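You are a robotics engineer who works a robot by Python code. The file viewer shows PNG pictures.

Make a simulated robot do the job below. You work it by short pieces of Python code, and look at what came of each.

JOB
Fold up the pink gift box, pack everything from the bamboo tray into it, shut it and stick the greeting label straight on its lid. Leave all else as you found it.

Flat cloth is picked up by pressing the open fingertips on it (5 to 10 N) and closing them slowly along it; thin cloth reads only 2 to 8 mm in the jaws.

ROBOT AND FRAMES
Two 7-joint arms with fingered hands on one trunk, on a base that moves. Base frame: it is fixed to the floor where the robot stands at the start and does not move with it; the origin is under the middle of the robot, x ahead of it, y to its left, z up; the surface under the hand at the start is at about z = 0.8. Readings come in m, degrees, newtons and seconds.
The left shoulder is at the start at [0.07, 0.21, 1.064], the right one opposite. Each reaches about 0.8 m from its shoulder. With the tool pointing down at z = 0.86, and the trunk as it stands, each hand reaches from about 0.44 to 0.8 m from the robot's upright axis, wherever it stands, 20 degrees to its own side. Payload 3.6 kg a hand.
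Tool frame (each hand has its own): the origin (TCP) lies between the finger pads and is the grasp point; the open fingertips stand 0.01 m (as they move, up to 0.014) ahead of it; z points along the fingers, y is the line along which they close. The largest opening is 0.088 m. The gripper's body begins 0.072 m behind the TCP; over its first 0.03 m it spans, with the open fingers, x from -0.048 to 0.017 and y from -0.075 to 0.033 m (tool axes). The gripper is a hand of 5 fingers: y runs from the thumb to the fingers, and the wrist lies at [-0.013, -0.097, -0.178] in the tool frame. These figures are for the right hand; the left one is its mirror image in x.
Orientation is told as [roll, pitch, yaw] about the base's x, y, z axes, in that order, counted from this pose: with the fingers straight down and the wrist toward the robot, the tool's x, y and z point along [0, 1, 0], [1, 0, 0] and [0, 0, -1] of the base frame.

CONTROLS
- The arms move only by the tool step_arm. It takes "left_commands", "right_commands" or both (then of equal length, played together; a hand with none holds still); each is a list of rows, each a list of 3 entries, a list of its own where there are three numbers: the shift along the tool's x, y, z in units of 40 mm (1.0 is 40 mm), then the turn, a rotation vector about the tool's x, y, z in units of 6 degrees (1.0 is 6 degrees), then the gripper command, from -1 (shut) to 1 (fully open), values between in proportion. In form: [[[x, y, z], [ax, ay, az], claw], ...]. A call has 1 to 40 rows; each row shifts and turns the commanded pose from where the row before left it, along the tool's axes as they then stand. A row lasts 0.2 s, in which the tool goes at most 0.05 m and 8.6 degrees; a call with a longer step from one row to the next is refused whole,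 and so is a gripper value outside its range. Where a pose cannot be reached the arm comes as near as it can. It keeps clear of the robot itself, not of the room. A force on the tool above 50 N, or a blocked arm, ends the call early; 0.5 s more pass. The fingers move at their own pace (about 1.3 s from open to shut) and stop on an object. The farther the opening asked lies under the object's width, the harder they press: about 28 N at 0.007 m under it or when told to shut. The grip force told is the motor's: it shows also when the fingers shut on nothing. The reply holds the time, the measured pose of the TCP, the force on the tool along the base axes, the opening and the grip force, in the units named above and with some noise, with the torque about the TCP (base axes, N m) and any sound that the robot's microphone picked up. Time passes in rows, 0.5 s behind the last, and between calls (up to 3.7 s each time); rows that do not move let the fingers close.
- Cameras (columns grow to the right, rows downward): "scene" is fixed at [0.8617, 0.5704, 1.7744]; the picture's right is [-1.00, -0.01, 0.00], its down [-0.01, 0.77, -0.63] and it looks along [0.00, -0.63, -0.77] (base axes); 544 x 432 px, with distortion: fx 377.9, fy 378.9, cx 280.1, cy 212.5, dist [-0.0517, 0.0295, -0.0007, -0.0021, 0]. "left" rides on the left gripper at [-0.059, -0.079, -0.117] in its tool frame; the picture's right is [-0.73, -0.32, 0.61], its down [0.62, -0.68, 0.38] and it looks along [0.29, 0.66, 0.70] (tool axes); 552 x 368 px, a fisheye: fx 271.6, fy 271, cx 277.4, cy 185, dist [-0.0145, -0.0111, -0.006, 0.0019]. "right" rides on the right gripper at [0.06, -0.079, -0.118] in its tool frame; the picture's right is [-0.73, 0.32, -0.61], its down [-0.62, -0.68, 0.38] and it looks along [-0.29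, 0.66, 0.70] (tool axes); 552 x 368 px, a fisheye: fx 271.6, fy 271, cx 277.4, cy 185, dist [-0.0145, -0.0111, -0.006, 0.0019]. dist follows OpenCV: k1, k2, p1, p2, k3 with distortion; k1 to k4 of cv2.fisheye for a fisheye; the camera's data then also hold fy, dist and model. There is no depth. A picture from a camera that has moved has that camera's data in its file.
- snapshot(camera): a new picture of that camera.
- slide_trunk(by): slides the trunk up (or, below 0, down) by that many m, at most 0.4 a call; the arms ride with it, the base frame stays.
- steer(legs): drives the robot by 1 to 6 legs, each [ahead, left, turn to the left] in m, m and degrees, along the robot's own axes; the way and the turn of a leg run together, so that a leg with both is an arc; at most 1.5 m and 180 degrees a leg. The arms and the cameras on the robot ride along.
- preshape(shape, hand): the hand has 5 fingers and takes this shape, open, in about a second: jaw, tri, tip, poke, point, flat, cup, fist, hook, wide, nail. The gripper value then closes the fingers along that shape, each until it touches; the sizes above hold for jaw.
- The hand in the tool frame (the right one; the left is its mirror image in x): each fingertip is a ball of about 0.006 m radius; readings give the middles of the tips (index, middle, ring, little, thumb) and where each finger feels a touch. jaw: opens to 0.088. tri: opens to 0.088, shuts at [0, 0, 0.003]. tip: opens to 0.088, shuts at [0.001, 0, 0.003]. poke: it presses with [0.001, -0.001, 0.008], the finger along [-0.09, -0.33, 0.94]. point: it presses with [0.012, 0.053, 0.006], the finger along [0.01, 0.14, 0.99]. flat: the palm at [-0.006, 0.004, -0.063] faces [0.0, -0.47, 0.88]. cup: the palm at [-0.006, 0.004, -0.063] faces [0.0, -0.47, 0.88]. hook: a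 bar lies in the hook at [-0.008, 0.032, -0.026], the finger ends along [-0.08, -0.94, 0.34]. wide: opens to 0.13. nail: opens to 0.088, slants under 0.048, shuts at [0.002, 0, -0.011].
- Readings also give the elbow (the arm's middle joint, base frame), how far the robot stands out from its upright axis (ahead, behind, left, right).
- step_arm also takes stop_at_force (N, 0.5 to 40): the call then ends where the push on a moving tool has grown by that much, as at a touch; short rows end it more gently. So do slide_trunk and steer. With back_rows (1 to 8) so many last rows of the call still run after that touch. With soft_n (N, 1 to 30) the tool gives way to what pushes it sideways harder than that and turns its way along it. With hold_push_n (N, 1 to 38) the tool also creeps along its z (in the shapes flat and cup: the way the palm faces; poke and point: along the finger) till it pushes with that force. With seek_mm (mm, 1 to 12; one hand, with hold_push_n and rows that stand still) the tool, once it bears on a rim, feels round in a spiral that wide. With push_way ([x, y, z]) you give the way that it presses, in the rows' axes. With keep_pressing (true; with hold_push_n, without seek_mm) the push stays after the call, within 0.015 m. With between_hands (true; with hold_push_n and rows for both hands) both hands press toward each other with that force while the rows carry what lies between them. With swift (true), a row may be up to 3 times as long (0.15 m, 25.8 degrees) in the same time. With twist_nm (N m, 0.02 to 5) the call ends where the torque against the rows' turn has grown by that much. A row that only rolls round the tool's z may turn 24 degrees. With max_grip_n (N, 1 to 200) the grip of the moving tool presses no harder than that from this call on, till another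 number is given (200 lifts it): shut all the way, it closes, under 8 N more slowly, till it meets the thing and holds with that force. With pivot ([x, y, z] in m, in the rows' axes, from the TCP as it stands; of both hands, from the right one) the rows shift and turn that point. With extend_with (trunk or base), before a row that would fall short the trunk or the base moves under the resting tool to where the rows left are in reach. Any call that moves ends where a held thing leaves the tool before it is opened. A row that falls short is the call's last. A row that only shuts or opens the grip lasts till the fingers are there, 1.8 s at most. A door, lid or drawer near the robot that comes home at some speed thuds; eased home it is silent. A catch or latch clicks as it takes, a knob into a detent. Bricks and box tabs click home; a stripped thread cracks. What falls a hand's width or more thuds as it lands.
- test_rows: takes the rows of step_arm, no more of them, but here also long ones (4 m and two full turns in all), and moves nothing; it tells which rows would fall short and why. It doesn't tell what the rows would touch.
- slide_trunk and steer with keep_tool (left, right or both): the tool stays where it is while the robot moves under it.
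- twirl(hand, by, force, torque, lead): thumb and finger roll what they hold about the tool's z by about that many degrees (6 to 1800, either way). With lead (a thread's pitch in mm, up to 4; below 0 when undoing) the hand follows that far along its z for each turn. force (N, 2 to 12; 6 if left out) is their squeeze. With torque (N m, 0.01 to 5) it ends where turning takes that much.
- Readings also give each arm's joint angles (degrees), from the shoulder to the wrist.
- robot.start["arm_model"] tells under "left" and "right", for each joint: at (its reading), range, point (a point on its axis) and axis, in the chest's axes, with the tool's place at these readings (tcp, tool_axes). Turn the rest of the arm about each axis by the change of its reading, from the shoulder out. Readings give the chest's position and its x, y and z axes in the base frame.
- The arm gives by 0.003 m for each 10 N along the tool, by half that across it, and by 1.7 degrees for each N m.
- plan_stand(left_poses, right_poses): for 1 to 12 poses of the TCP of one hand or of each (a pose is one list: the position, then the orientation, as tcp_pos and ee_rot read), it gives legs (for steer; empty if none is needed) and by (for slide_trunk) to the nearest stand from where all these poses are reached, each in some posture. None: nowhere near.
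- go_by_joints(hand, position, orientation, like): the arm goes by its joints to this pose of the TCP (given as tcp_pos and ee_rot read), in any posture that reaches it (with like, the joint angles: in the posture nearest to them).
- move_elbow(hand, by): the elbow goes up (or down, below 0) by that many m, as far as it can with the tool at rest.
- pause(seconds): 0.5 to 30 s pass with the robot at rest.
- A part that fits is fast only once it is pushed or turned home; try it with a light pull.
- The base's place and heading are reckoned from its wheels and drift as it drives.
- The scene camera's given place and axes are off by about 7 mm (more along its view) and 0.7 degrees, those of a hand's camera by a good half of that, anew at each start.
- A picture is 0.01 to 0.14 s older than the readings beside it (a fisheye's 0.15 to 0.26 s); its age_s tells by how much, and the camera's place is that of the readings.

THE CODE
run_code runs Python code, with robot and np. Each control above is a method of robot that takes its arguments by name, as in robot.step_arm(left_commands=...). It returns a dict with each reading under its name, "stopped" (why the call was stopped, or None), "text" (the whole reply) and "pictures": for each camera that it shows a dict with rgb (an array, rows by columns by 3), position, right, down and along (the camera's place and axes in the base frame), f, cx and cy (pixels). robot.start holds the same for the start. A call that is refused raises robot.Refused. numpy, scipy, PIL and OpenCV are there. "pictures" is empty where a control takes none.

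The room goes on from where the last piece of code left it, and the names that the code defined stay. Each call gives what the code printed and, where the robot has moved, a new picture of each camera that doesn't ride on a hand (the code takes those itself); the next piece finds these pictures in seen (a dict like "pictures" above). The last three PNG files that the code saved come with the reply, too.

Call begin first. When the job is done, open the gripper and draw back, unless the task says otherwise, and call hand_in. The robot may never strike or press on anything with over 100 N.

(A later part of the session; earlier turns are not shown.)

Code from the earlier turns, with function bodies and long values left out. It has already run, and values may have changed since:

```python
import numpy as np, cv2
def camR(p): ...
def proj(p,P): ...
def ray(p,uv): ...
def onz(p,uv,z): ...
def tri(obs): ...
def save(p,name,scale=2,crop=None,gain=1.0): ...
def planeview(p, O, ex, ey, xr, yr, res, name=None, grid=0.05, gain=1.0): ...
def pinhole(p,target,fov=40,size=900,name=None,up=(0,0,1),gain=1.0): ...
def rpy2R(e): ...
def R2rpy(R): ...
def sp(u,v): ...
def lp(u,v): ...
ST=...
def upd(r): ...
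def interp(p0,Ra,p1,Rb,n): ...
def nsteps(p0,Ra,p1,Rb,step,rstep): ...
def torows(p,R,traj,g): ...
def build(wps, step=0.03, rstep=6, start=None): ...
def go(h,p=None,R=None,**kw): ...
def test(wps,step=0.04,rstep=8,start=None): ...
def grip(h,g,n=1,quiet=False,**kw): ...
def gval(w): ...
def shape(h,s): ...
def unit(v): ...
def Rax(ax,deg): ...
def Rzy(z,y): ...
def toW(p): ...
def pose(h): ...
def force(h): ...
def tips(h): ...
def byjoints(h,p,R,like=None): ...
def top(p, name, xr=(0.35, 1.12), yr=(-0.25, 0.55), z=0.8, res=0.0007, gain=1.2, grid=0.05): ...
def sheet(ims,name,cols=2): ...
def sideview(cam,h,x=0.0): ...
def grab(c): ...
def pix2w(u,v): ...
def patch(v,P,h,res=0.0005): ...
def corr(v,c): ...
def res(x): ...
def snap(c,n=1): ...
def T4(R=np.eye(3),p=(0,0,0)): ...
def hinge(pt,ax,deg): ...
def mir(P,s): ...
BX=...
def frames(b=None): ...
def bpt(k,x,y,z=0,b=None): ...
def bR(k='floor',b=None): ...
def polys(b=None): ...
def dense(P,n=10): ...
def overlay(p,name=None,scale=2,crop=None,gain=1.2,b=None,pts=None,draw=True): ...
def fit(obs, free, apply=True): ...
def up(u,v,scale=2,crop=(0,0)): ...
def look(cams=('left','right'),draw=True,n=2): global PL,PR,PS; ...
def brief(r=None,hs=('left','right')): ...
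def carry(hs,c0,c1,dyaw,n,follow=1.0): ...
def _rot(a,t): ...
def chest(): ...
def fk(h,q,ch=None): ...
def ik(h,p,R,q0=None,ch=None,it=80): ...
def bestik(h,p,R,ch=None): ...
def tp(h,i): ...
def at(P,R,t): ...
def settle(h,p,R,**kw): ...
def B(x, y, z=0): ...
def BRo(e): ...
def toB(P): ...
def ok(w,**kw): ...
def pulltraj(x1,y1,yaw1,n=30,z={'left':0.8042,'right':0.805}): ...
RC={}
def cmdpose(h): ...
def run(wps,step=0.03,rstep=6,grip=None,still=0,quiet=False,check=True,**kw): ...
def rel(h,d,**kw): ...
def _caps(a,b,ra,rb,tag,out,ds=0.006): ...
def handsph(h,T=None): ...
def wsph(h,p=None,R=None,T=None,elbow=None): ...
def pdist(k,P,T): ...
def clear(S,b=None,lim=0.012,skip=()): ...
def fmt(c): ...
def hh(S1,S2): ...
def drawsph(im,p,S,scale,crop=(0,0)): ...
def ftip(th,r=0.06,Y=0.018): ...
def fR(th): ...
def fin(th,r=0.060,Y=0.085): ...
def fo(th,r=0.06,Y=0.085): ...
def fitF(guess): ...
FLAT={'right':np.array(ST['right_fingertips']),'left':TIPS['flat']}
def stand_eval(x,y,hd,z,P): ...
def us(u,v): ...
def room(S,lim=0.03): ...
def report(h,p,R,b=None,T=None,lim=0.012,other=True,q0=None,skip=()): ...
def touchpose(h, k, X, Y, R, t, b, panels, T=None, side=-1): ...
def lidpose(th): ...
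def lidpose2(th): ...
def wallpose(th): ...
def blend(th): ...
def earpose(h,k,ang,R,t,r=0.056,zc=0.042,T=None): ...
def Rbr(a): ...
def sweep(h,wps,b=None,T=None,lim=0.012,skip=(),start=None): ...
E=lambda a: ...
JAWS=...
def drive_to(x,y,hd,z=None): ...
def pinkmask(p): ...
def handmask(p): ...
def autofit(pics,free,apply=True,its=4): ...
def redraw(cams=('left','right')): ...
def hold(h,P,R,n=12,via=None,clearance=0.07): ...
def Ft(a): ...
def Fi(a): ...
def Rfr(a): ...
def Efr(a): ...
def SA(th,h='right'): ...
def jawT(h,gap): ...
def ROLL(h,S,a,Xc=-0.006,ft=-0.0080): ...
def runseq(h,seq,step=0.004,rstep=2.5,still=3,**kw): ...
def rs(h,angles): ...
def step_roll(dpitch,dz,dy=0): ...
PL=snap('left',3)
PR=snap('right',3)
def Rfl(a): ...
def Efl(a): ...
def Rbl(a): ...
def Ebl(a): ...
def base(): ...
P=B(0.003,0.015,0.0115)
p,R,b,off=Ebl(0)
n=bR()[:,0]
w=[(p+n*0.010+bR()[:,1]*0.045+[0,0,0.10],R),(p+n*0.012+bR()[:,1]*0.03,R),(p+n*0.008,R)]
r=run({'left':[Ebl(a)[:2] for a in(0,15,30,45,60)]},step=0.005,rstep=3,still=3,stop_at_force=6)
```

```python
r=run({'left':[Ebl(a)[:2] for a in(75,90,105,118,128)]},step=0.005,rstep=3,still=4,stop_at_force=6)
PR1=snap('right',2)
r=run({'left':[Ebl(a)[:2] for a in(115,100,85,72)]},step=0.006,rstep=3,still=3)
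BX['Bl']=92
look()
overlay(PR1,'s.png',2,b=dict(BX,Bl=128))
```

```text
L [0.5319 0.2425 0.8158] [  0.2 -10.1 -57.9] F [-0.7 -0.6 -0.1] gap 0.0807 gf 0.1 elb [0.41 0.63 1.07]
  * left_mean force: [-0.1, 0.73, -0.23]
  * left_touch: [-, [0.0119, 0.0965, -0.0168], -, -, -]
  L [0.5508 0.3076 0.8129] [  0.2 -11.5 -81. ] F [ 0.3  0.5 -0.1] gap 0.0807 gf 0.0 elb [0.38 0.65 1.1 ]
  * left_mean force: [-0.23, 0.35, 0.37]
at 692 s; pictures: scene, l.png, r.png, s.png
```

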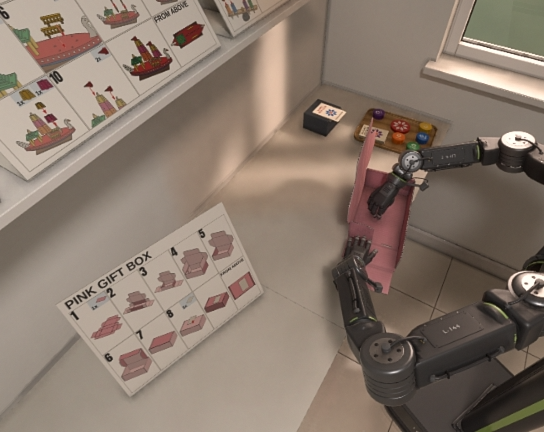

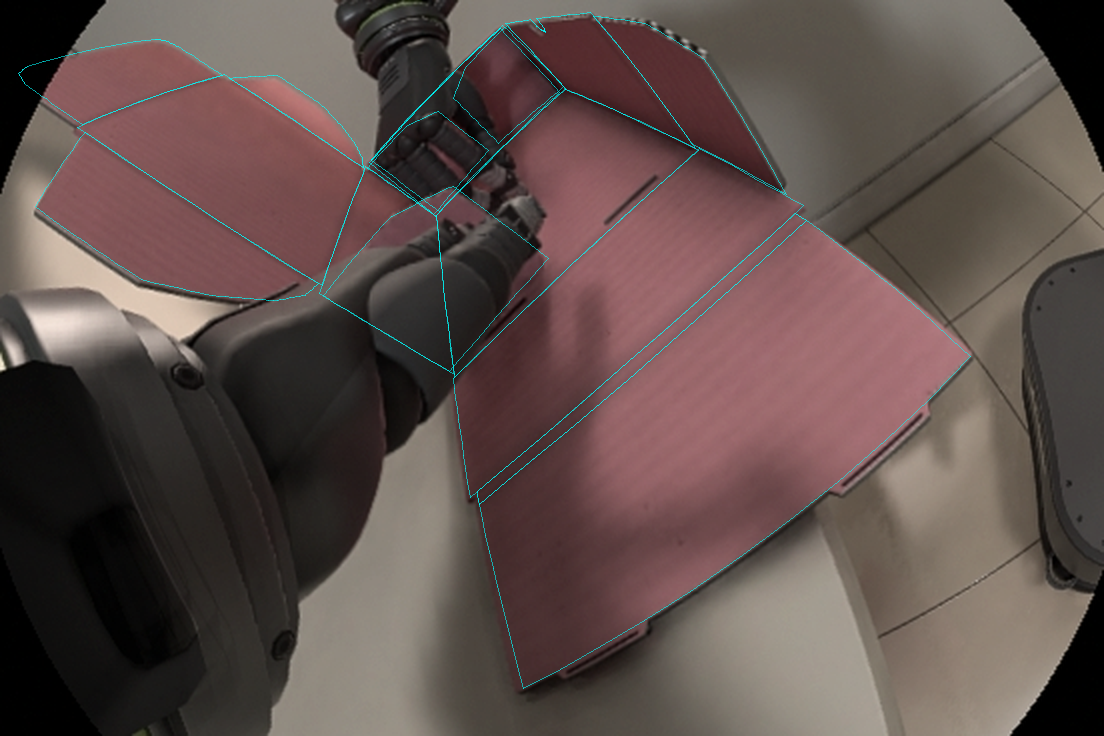

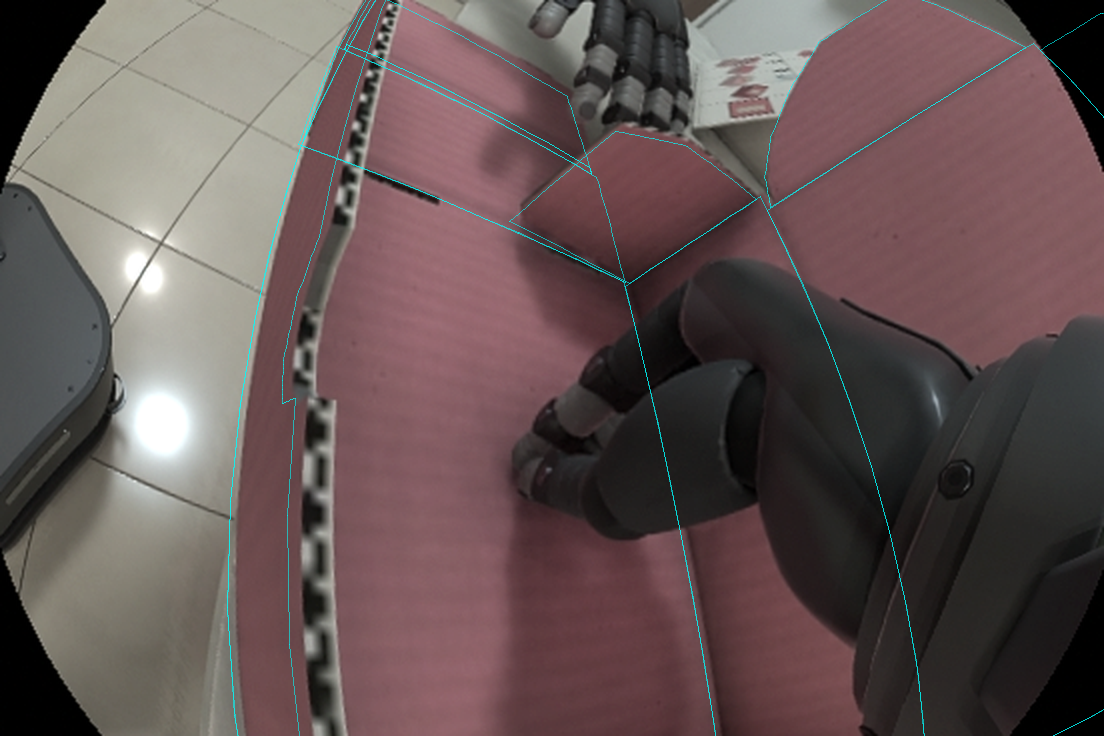

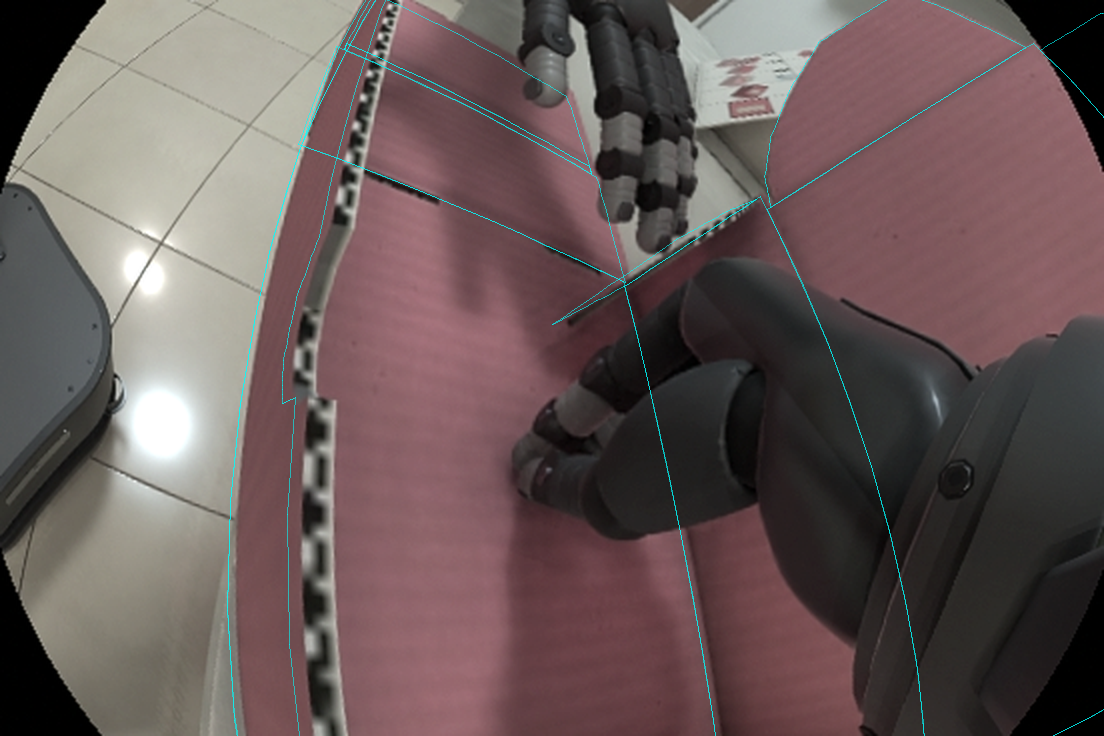

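```python
BX['Bl']=89
p,R=pose('left')
run({'left':[(p+bR()[:,1]*0.03+[0,0,0.02],R),(p+bR()[:,1]*0.05+[-0.03,0,0.13],R)]},step=0.02,quiet=True)
rel('right',[0,0,0.035],step=0.012,quiet=True)
P2=[('left',*Efl(a)[:2]) for a in(0,40,90,124)]+[('left',*SA(t,'left')[:2]) for t in(0,45,90)]+[('left',*ROLL('left',s,a)[:2]) for s,a in((56,3),(90,30),(90,90),(90,178))]+[('right',B(0.003,0.015,0.0115),BRo([0,-4.5,60]))]
for s in [(-0.05,0.16,-5,1.135),(-0.07,0.14,-3,1.135),(-0.07,0.14,-5,1.12),(-0.06,0.12,0,1.135),(-0.09,0.12,-3,1.135)]: stand_eval(*s,P2)
```

```text
(-0.05, 0.16, -5, 1.135)    15    28    46    38    34    23    32    27    34    43    33    37
(-0.07, 0.14, -3, 1.135)    19    34    39    40    39    29    39    19    27    38    36    33
(-0.07, 0.14, -5, 1.12)    16    31    40    39    35    26    36    21    30    40    36    29
(-0.06, 0.12, 0, 1.135)    19    35    39    41    40    30    40    16    25    36    35    37
(-0.09, 0.12, -3, 1.135)    23    39    41    40    43    34    45    12    20    31    31    -2
at 695 s; pictures: scene
```

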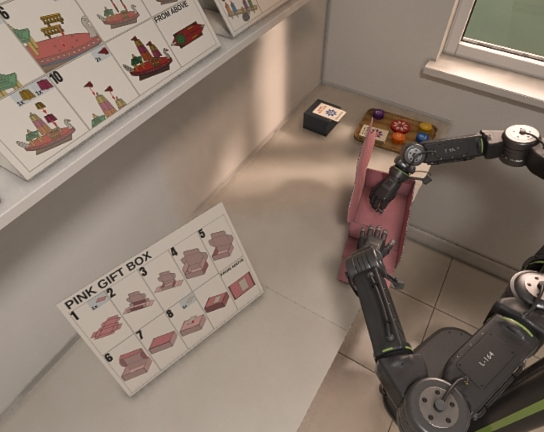

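```python
def drive_keep(x,y,hd,keep='both',z=None):
    b,h0=base(); legs=[]
    if abs(hd-h0)>0.7: legs.append([0,0,float(hd-h0)]); h0=hd
    d=Rax([0,0,1],-h0)@(np.array([x,y,0])-b)
    if np.hypot(d[0],d[1])>0.004: legs.append([float(d[0]),float(d[1]),0])
    r=upd(robot.steer(legs=legs,keep_tool=keep)); print(r['stopped'])
    if z is not None and abs(z-chest()[0][2])>0.005: r=upd(robot.slide_trunk(by=float(z-chest()[0][2]),keep_tool=keep))
    RC.clear(); brief(r); print(base(),chest()[0])
drive_keep(-0.065,0.145,-3,'both',1.135)
look()
autofit([PL,PR],['x','y','yaw','F','B'],its=4); redraw()
```

```text
None
  L [0.5128 0.3529 0.9414] [  0.1 -11.8 -81.4] F [-0.7 -0.3 -0.2] gap 0.0807 gf 0.2 elb [0.22 0.57 1.1 ]
  R [0.5666 0.091  0.8416] [-0.2 -4.5 70.9] F [-0.5 -0.2  0.4] gap 0.0 gf 9.5 elb [ 0.29 -0.15  1.08]
(array([-0.0678,  0.1463,  0.    ]), -3.1000000000000014) [-0.062   0.1454  1.1354]
{'x': 0.5693, 'y': 0.0777, 'yaw': 11.2, 'F': 87.4, 'B': 86.2} n [169, 120] med 0.68
at 703 s; pictures: scene, s.png, l.png, r.png
```

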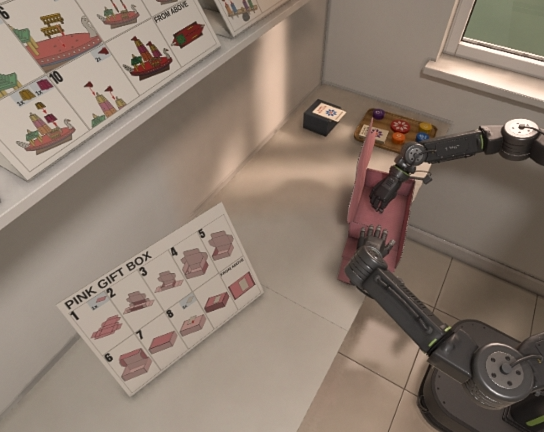

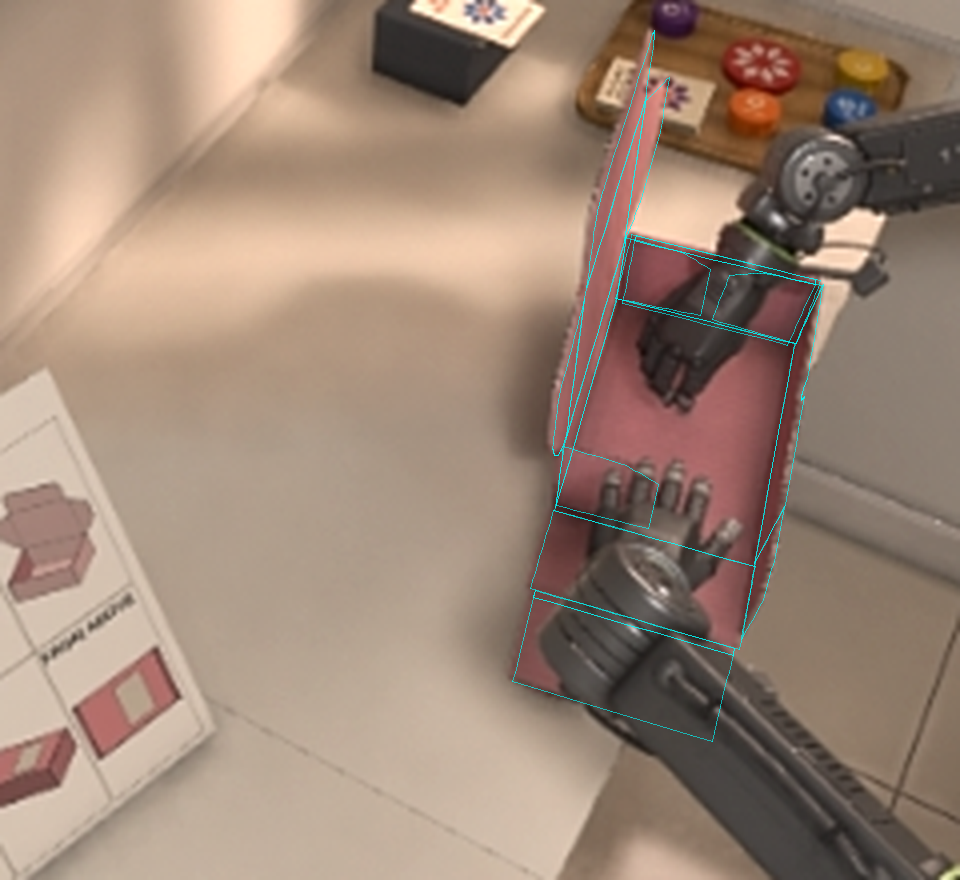

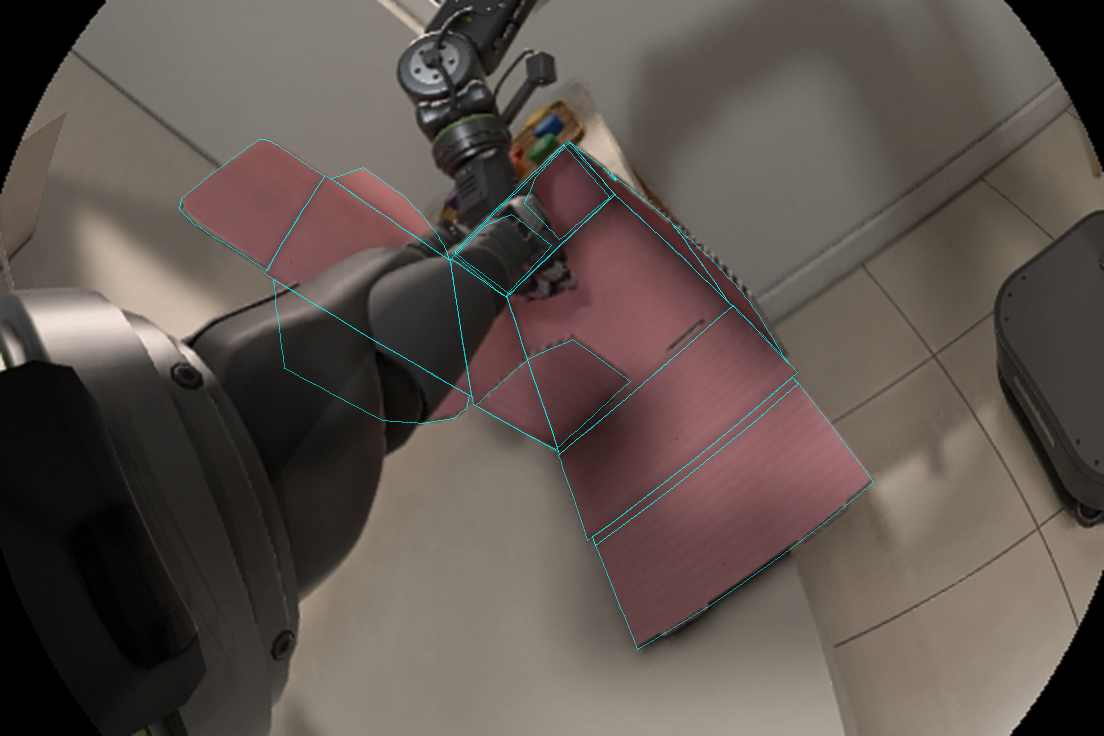

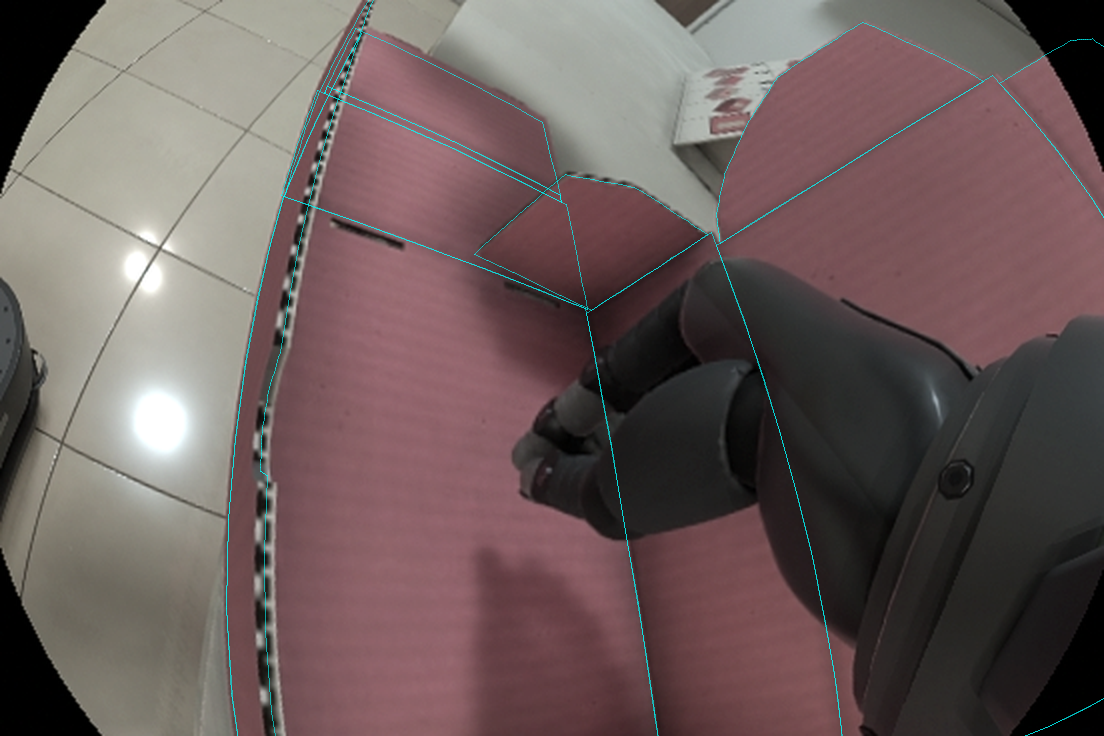

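```python
BX['F']=88.5
R=BRo([0,-4.5,60]); P=B(0.003,0.015,0.0115)
r=hold('right',P,R,14,clearance=0.02)
shape('left','point'); grip('left',1,4,quiet=True); print(np.array(ST['left_fingertips']))
PIL_=tp('left',0)
for a in(0,15,30,50,70,90,110,124):
    p,R,b,off=Efl(a); print(a,p,round(off,4),end=' '); report('left',p,R,b)
p,R,b,off=Efl(0); n=-bR()[:,0]
w=[(p+n*0.03+bR()[:,1]*0.03+[0,0,0.12],R),(p+n*0.02,R),(p+n*0.008,R)]
sweep('left',w)
```

```text
sweep ik 33 |  | palm-middle:167
  R [0.5691 0.0921 0.8118] [-0.1 -4.7 71.3] F [ 0.2 -1.1 13.7] gap 0.0 gf 9.7 elb [ 0.28 -0.13  1.06]
  * right_mean force: [-0.43, -0.72, 11.54]
  * right_touch: [[0.0042, 0.0031, 0.007], -, -, -, -]
[[-0.0109  0.0531  0.0004]
 [ 0.008  -0.0055 -0.0475]
 [ 0.0211 -0.0081 -0.053 ]
 [ 0.0305 -0.0092 -0.0558]
 [-0.0147  0.0258 -0.0228]]
0 [0.4057 0.2623 0.7998] 0.007 ik  18 | Fl/index:0 Sl/index:9 | index-index:160
15 [0.4244 0.2706 0.8029] 0.0071 ik  22 | Fl/index:0 Sl/index:10 | index-index:151
30 [0.4439 0.2745 0.8086] 0.0072 ik  28 | Fl/index:0 | index-index:140
50 [0.4707 0.2735 0.816 ] 0.0073 ik  38 | Fl/index:1 | index-index:123
70 [0.4951 0.2648 0.8236] 0.0074 ik  49 | Fl/index:1 | index-index:103
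90 [0.5148 0.2499 0.8242] 0.0075 ik  41 | Fl/index:1 | index-index:83
110 [0.5214 0.2305 0.8247] 0.0076 ik  36 | Fl/index:1 | index-index:64
124 [0.5219 0.2167 0.825 ] 0.0076 ik  34 | Fl/index:1 Bl/ring:10 | index-index:55
sweep ik -10 | Fl/index:8 | index-index:165
at 709 s; pictures: scene
```

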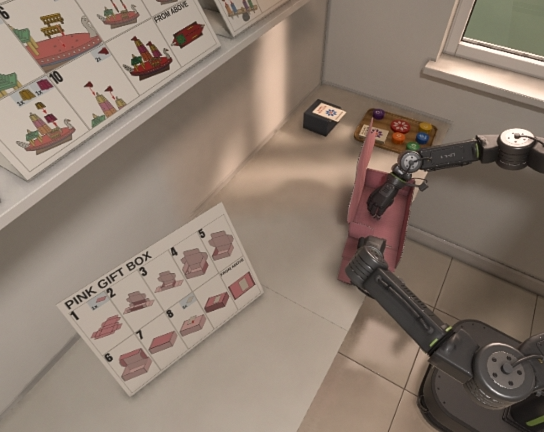

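```python
p,R,b,off=Efl(0); n=-bR()[:,0]; Yd=bR()[:,1]
w=[(p+n*0.0+Yd*0.07+[0,0,0.09],BRo([0,-16,-45])),(p+n*0.016+Yd*0.045+[0,0,0.015],BRo([0,-18,-35])),(p+n*0.012+Yd*0.01,R),(p+n*0.006,R)]
sweep('left',w)
r=run({'left':w},step=0.015,rstep=5,still=2)
r=run({'left':[Efl(a)[:2] for a in(0,10,20,35,50)]},step=0.004,rstep=3,still=3,stop_at_force=4)
BX['Fl']=50
look()
```

```text
sweep ik 11 | Fl/index:6 Sl/index:12 | index-index:163
  L [0.3997 0.2619 0.7998] [  0.  -18.1 -18.8] F [-0.7  0.3  0.1] gap 0.0805 gf 0.0 elb [0.17 0.59 1.02]
  * left_mean force: [0.21, -0.6, -0.25]
  * right_touch: [[0.0044, 0.0025, 0.007], -, -, -, -]
  L [0.4695 0.2729 0.8153] [ -0.2 -18.1 -45.3] F [-1.9  0.7 -0.3] gap 0.0805 gf 0.1 elb [0.21 0.59 1.09]
  * left_mean force: [-0.7, 0.69, -0.31]
  * left_touch: [[-0.0081, 0.0568, 0.0045], -, -, -, -]
  * right_touch: [[0.0052, 0.0028, 0.0071], -, -, -, -]
at 719 s; pictures: scene, s.png, l.png, r.png
```

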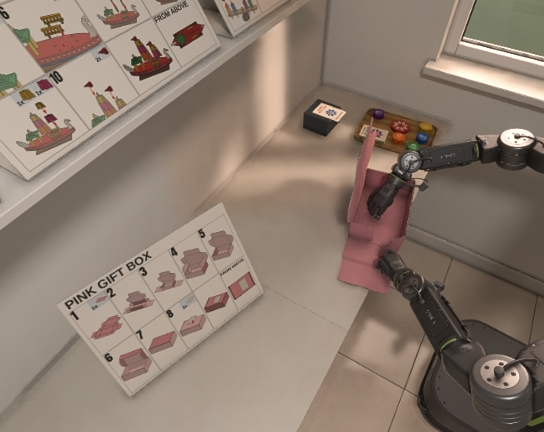

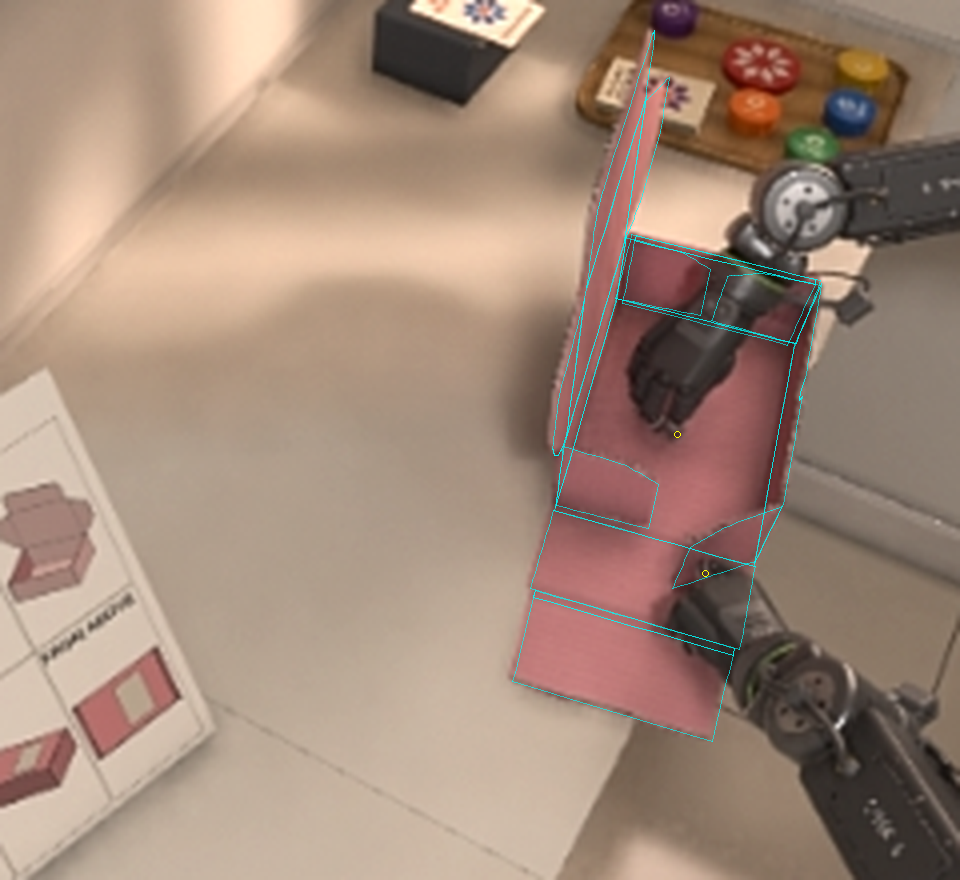

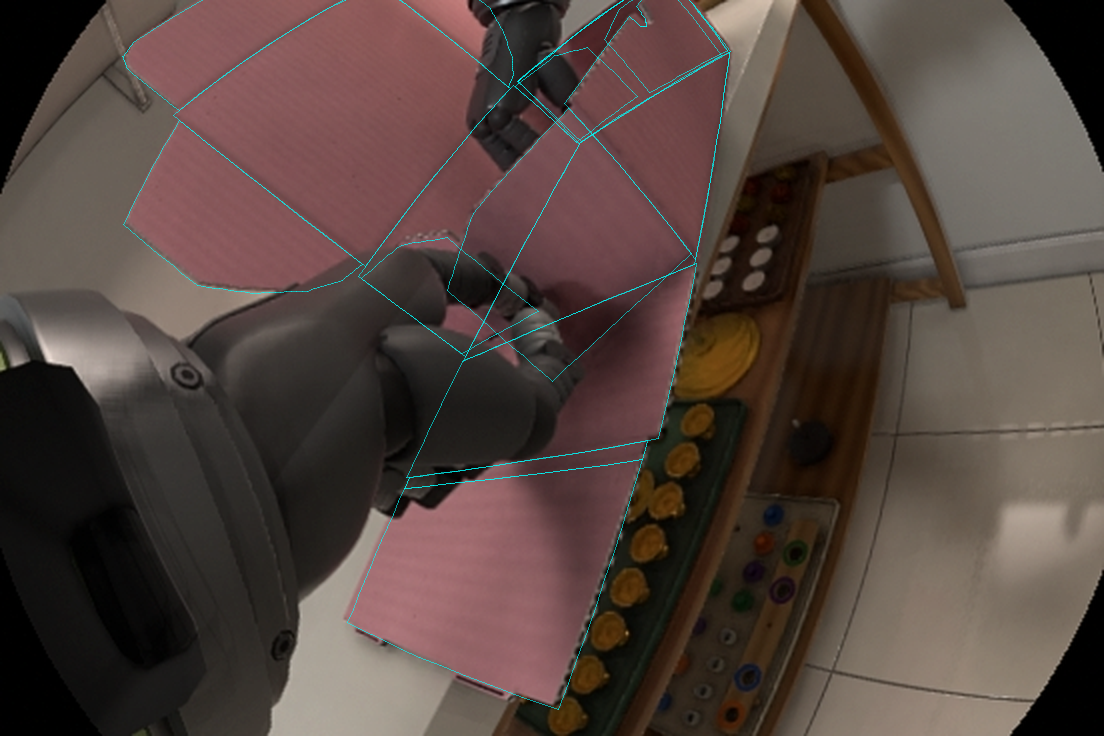

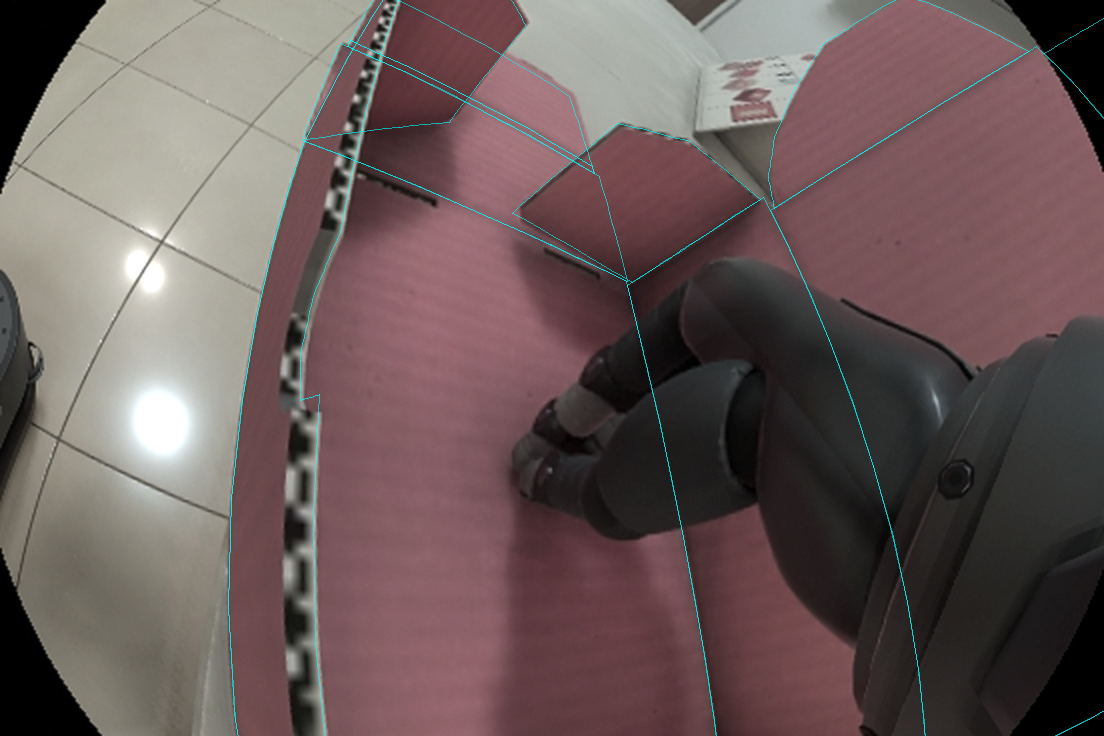

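```python
r=run({'left':[Efl(a)[:2] for a in(65,80,95,110,126)]},step=0.004,rstep=3,still=4,stop_at_force=4)
if not r['stopped']:
    r=run({'left':[Efl(a)[:2] for a in(110,95,80,70)]},step=0.006,rstep=3,still=3)
    BX['Fl']=90
look()
```

```text
L [0.5222 0.2142 0.8248] [ -0.1 -16.3 -76.2] F [ 0.4  0.8 -0.1] gap 0.0805 gf 0.0 elb [0.3  0.48 1.14]
  * left_mean force: [0.53, 0.53, 0.21]
  * left_touch: [[-0.0155, 0.0573, 0.0042], -, -, -, -]
  * right_touch: [[0.0046, 0.0028, 0.0072], -, -, -, -]
  L [0.4954 0.2656 0.8241] [  0.2 -17.5 -57.4] F [ 0.3 -1.1  0.3] gap 0.0805 gf 0.0 elb [0.25 0.55 1.14]
  * left_mean force: [-0.25, -0.06, 0.27]
  * right_touch: [[0.0047, 0.0026, 0.0066], -, -, -, -]
at 728 s; pictures: scene, s.png, l.png, r.png
```

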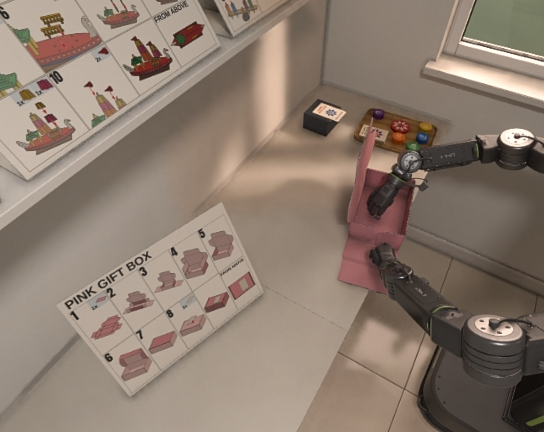

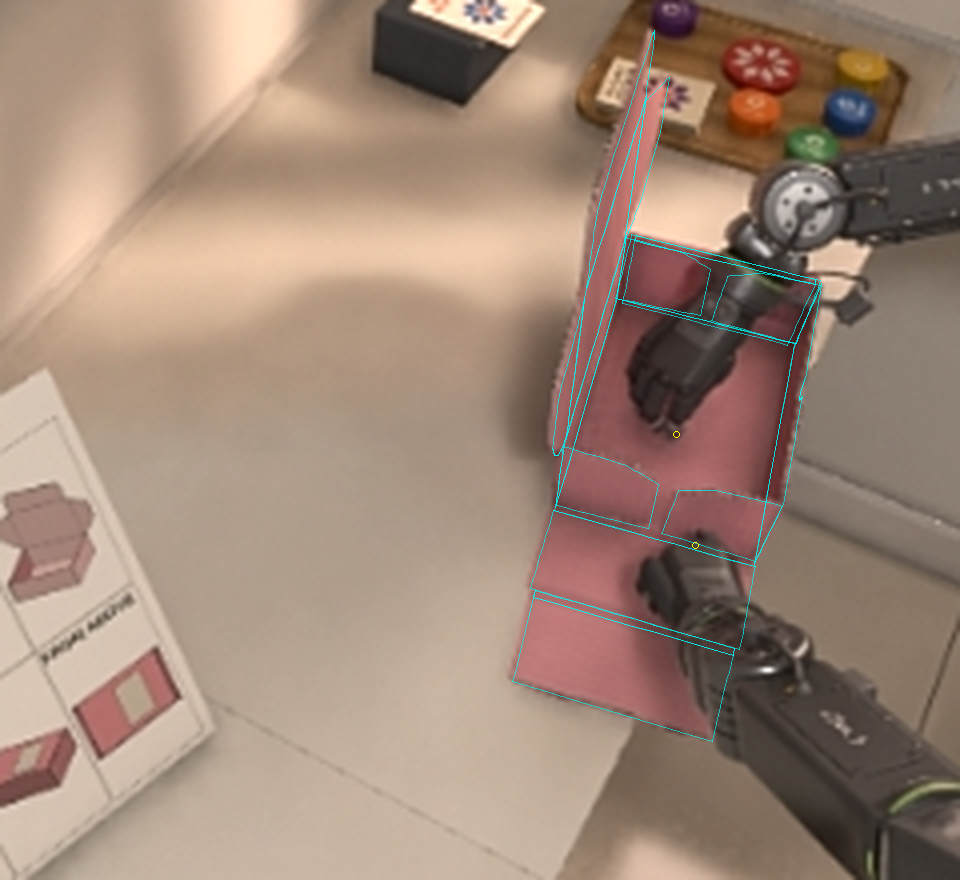

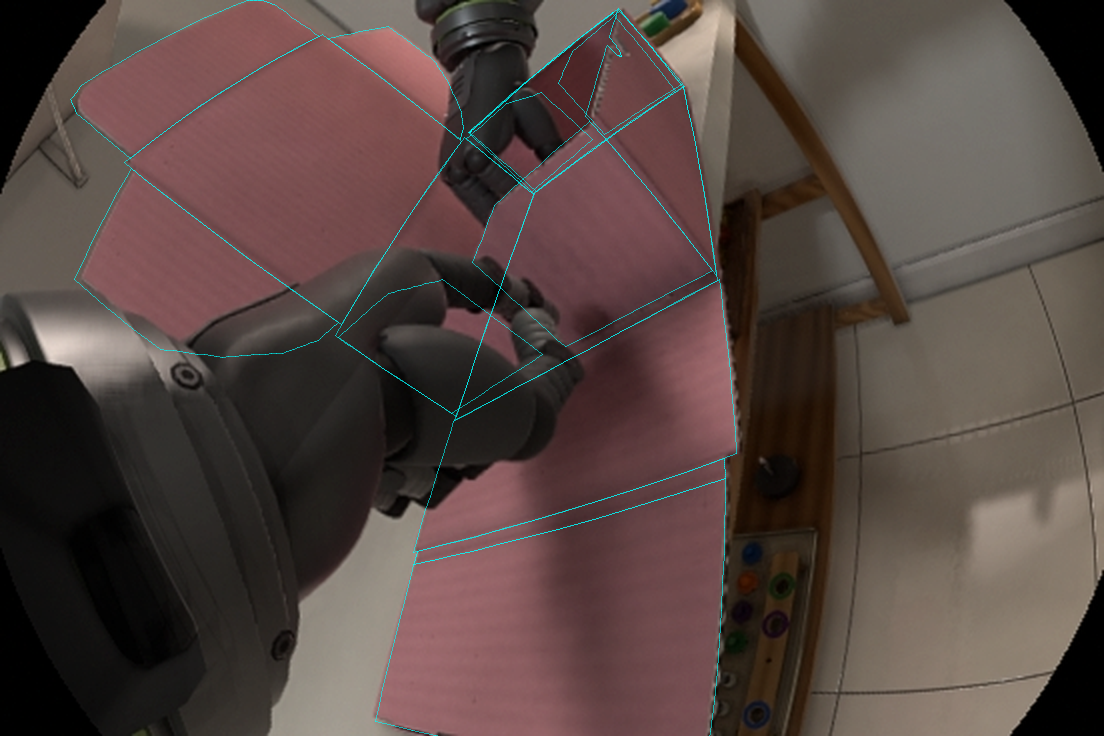

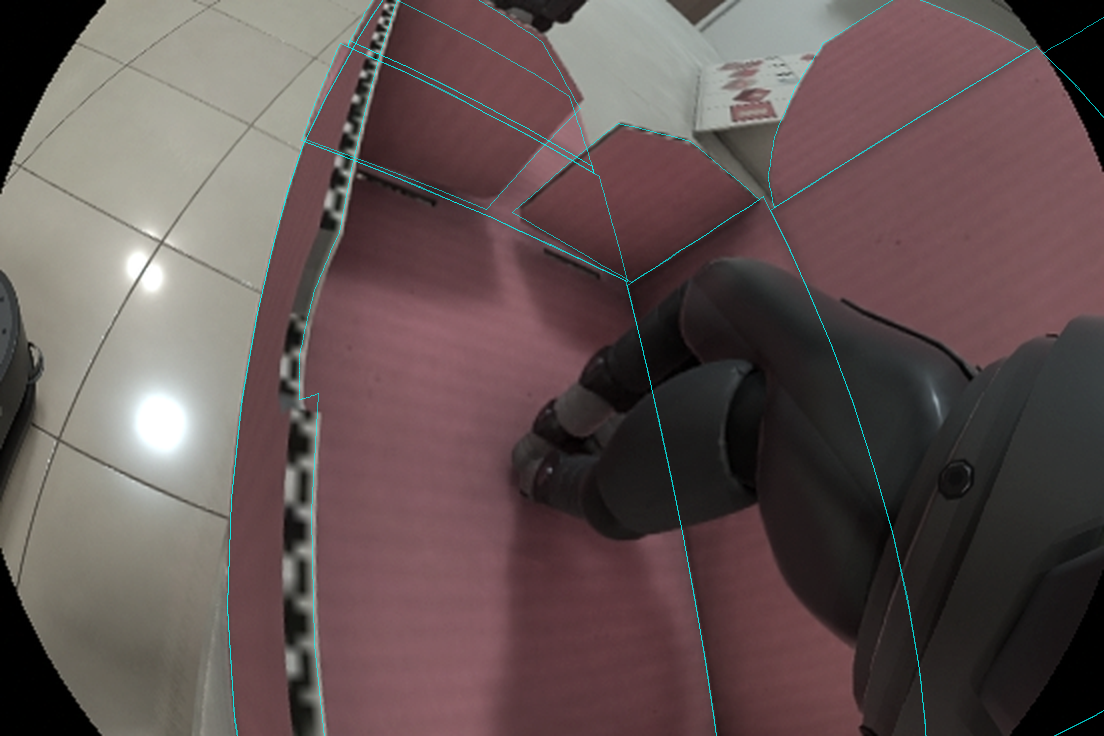

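```python
BX.update(Fl=89,Bl=88,F=87.5)
p,R=pose('left'); Yd=bR()[:,1]; Xd=bR()[:,0]
r=run({'left':[(p+Yd*0.03+[0,0,0.03],R),(B(-0.10,0.36,0.09),BRo([0,-30,-45]))]},step=0.02,quiet=True)
shape('left','flat'); grip('left',1,5,quiet=True); print(np.array(ST['left_fingertips']))
for t in(0,8,15,30,45,60,75,90):
    p,R,b,off=SA(t,'left'); print(t,p,round(off,4),end=' '); report('left',p,R,b)
p,R,b,off=SA(0,'left')
w=[(p-Xd*0.05+Yd*0.06+[0,0,0.02],R),(p-Xd*0.045+Yd*0.05+[0,0,-0.015],R),(p+[0,0,-0.012],R)]
sweep('left',w)
```

```text
[[-0.01    0.0814 -0.0212]
 [ 0.0089  0.0892 -0.0155]
 [ 0.0281  0.0819 -0.0198]
 [ 0.0465  0.0637 -0.0307]
 [-0.0335  0.0477 -0.0391]]
0 [0.412  0.3224 0.7263] 0.0086 ik  38 | Il/index:0 Il/middle:1 Il/ring:2 Il/little:8 | index-index:205
8 [0.4111 0.3264 0.7463] 0.0097 ik  34 | Il/index:0 Il/middle:3 Il/ring:8 | index-index:203
15 [0.4131 0.328  0.7638] 0.0107 ik  32 | Il/index:0 Il/middle:4 | index-index:199
30 [0.4212 0.3245 0.8007] 0.0118 ik  28 | Il/index:0 Il/middle:5 | middle-index:187
45 [0.4333 0.3143 0.829 ] 0.011 ik  28 | Il/index:0 Il/middle:4 | middle-index:169
60 [0.4437 0.2961 0.8516] 0.0091 ik  29 | Il/index:0 Il/middle:2 | middle-index:146
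75 [0.4539 0.2724 0.8661] 0.0068 ik  27 | Il/middle:0 Il/index:0 | middle-palm:119
90 [0.4651 0.2486 0.8721] 0.0068 ik  26 | Il/middle:0 Il/index:3 | middle-palm:92
sweep ik 17 | Il/index:11 | index-index:208
at 733 s; pictures: scene
```

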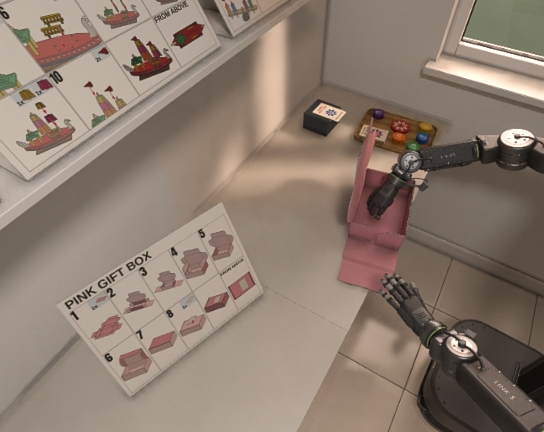

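```python
r=run({'left':w},step=0.015,still=2)
r=run({'left':[SA(t,'left')[:2] for t in(0,8,15,30,45)]},step=0.005,rstep=3,still=2,stop_at_force=8)
brief(r,['right'])
if not r['stopped']:
    r=run({'left':[SA(t,'left')[:2] for t in(60,75,84)]},step=0.005,rstep=3,still=3,stop_at_force=8)
    BX.update(Sl=84,Tl=7,Il=7)
look()
```

```text
L [0.4108 0.3229 0.7148] [ -0.3 -37.8 -23.8] F [-0.3 -0.9  0.6] gap 0.0 gf 0.1 elb [0.18 0.59 1.02]
  * left_mean force: [0.1, -0.13, -0.62]
  * right_touch: [[0.0044, 0.0026, 0.0067], -, -, -, -]
  L [0.4323 0.3154 0.8292] [  0.2 -29.9 -39.9] F [-0.4  0.3 -0.3] gap 0.0807 gf 0.1 elb [0.15 0.62 1.1 ]
  * left_mean force: [0.2, 0.49, -0.82]
  * left_touch: [[-0.0139, 0.0888, -0.0242], -, -, -, -]
  * right_touch: [[0.0053, 0.0036, 0.0063], -, -, -, -]
  R [0.5691 0.0924 0.8117] [ 0.  -4.7 71.3] F [-1.  -0.  13.8] gap 0.0 gf 10.1 elb [ 0.28 -0.12  1.06]
  * left_touch: [[-0.0139, 0.0888, -0.0242], -, -, -, -]
  * right_mean force: [-0.33, 0.13, 13.57]
  * right_touch: [[0.0053, 0.0036, 0.0063], -, -, -, -]
  L [0.4614 0.2568 0.8724] [ -0.1 -25.  -56.5] F [ 0.2  0.2 -0.3] gap 0.0001 gf 0.1 elb [0.21 0.59 1.13]
  * left_mean force: [0.42, 0.83, 0.01]
  * left_touch: [-, [0.0052, 0.0969, -0.0177], -, -, -]
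  * right_touch: [[0.0054, 0.0036, 0.0056], -, -, -, -]
at 749 s; pictures: scene, s.png, l.png, r.png
```

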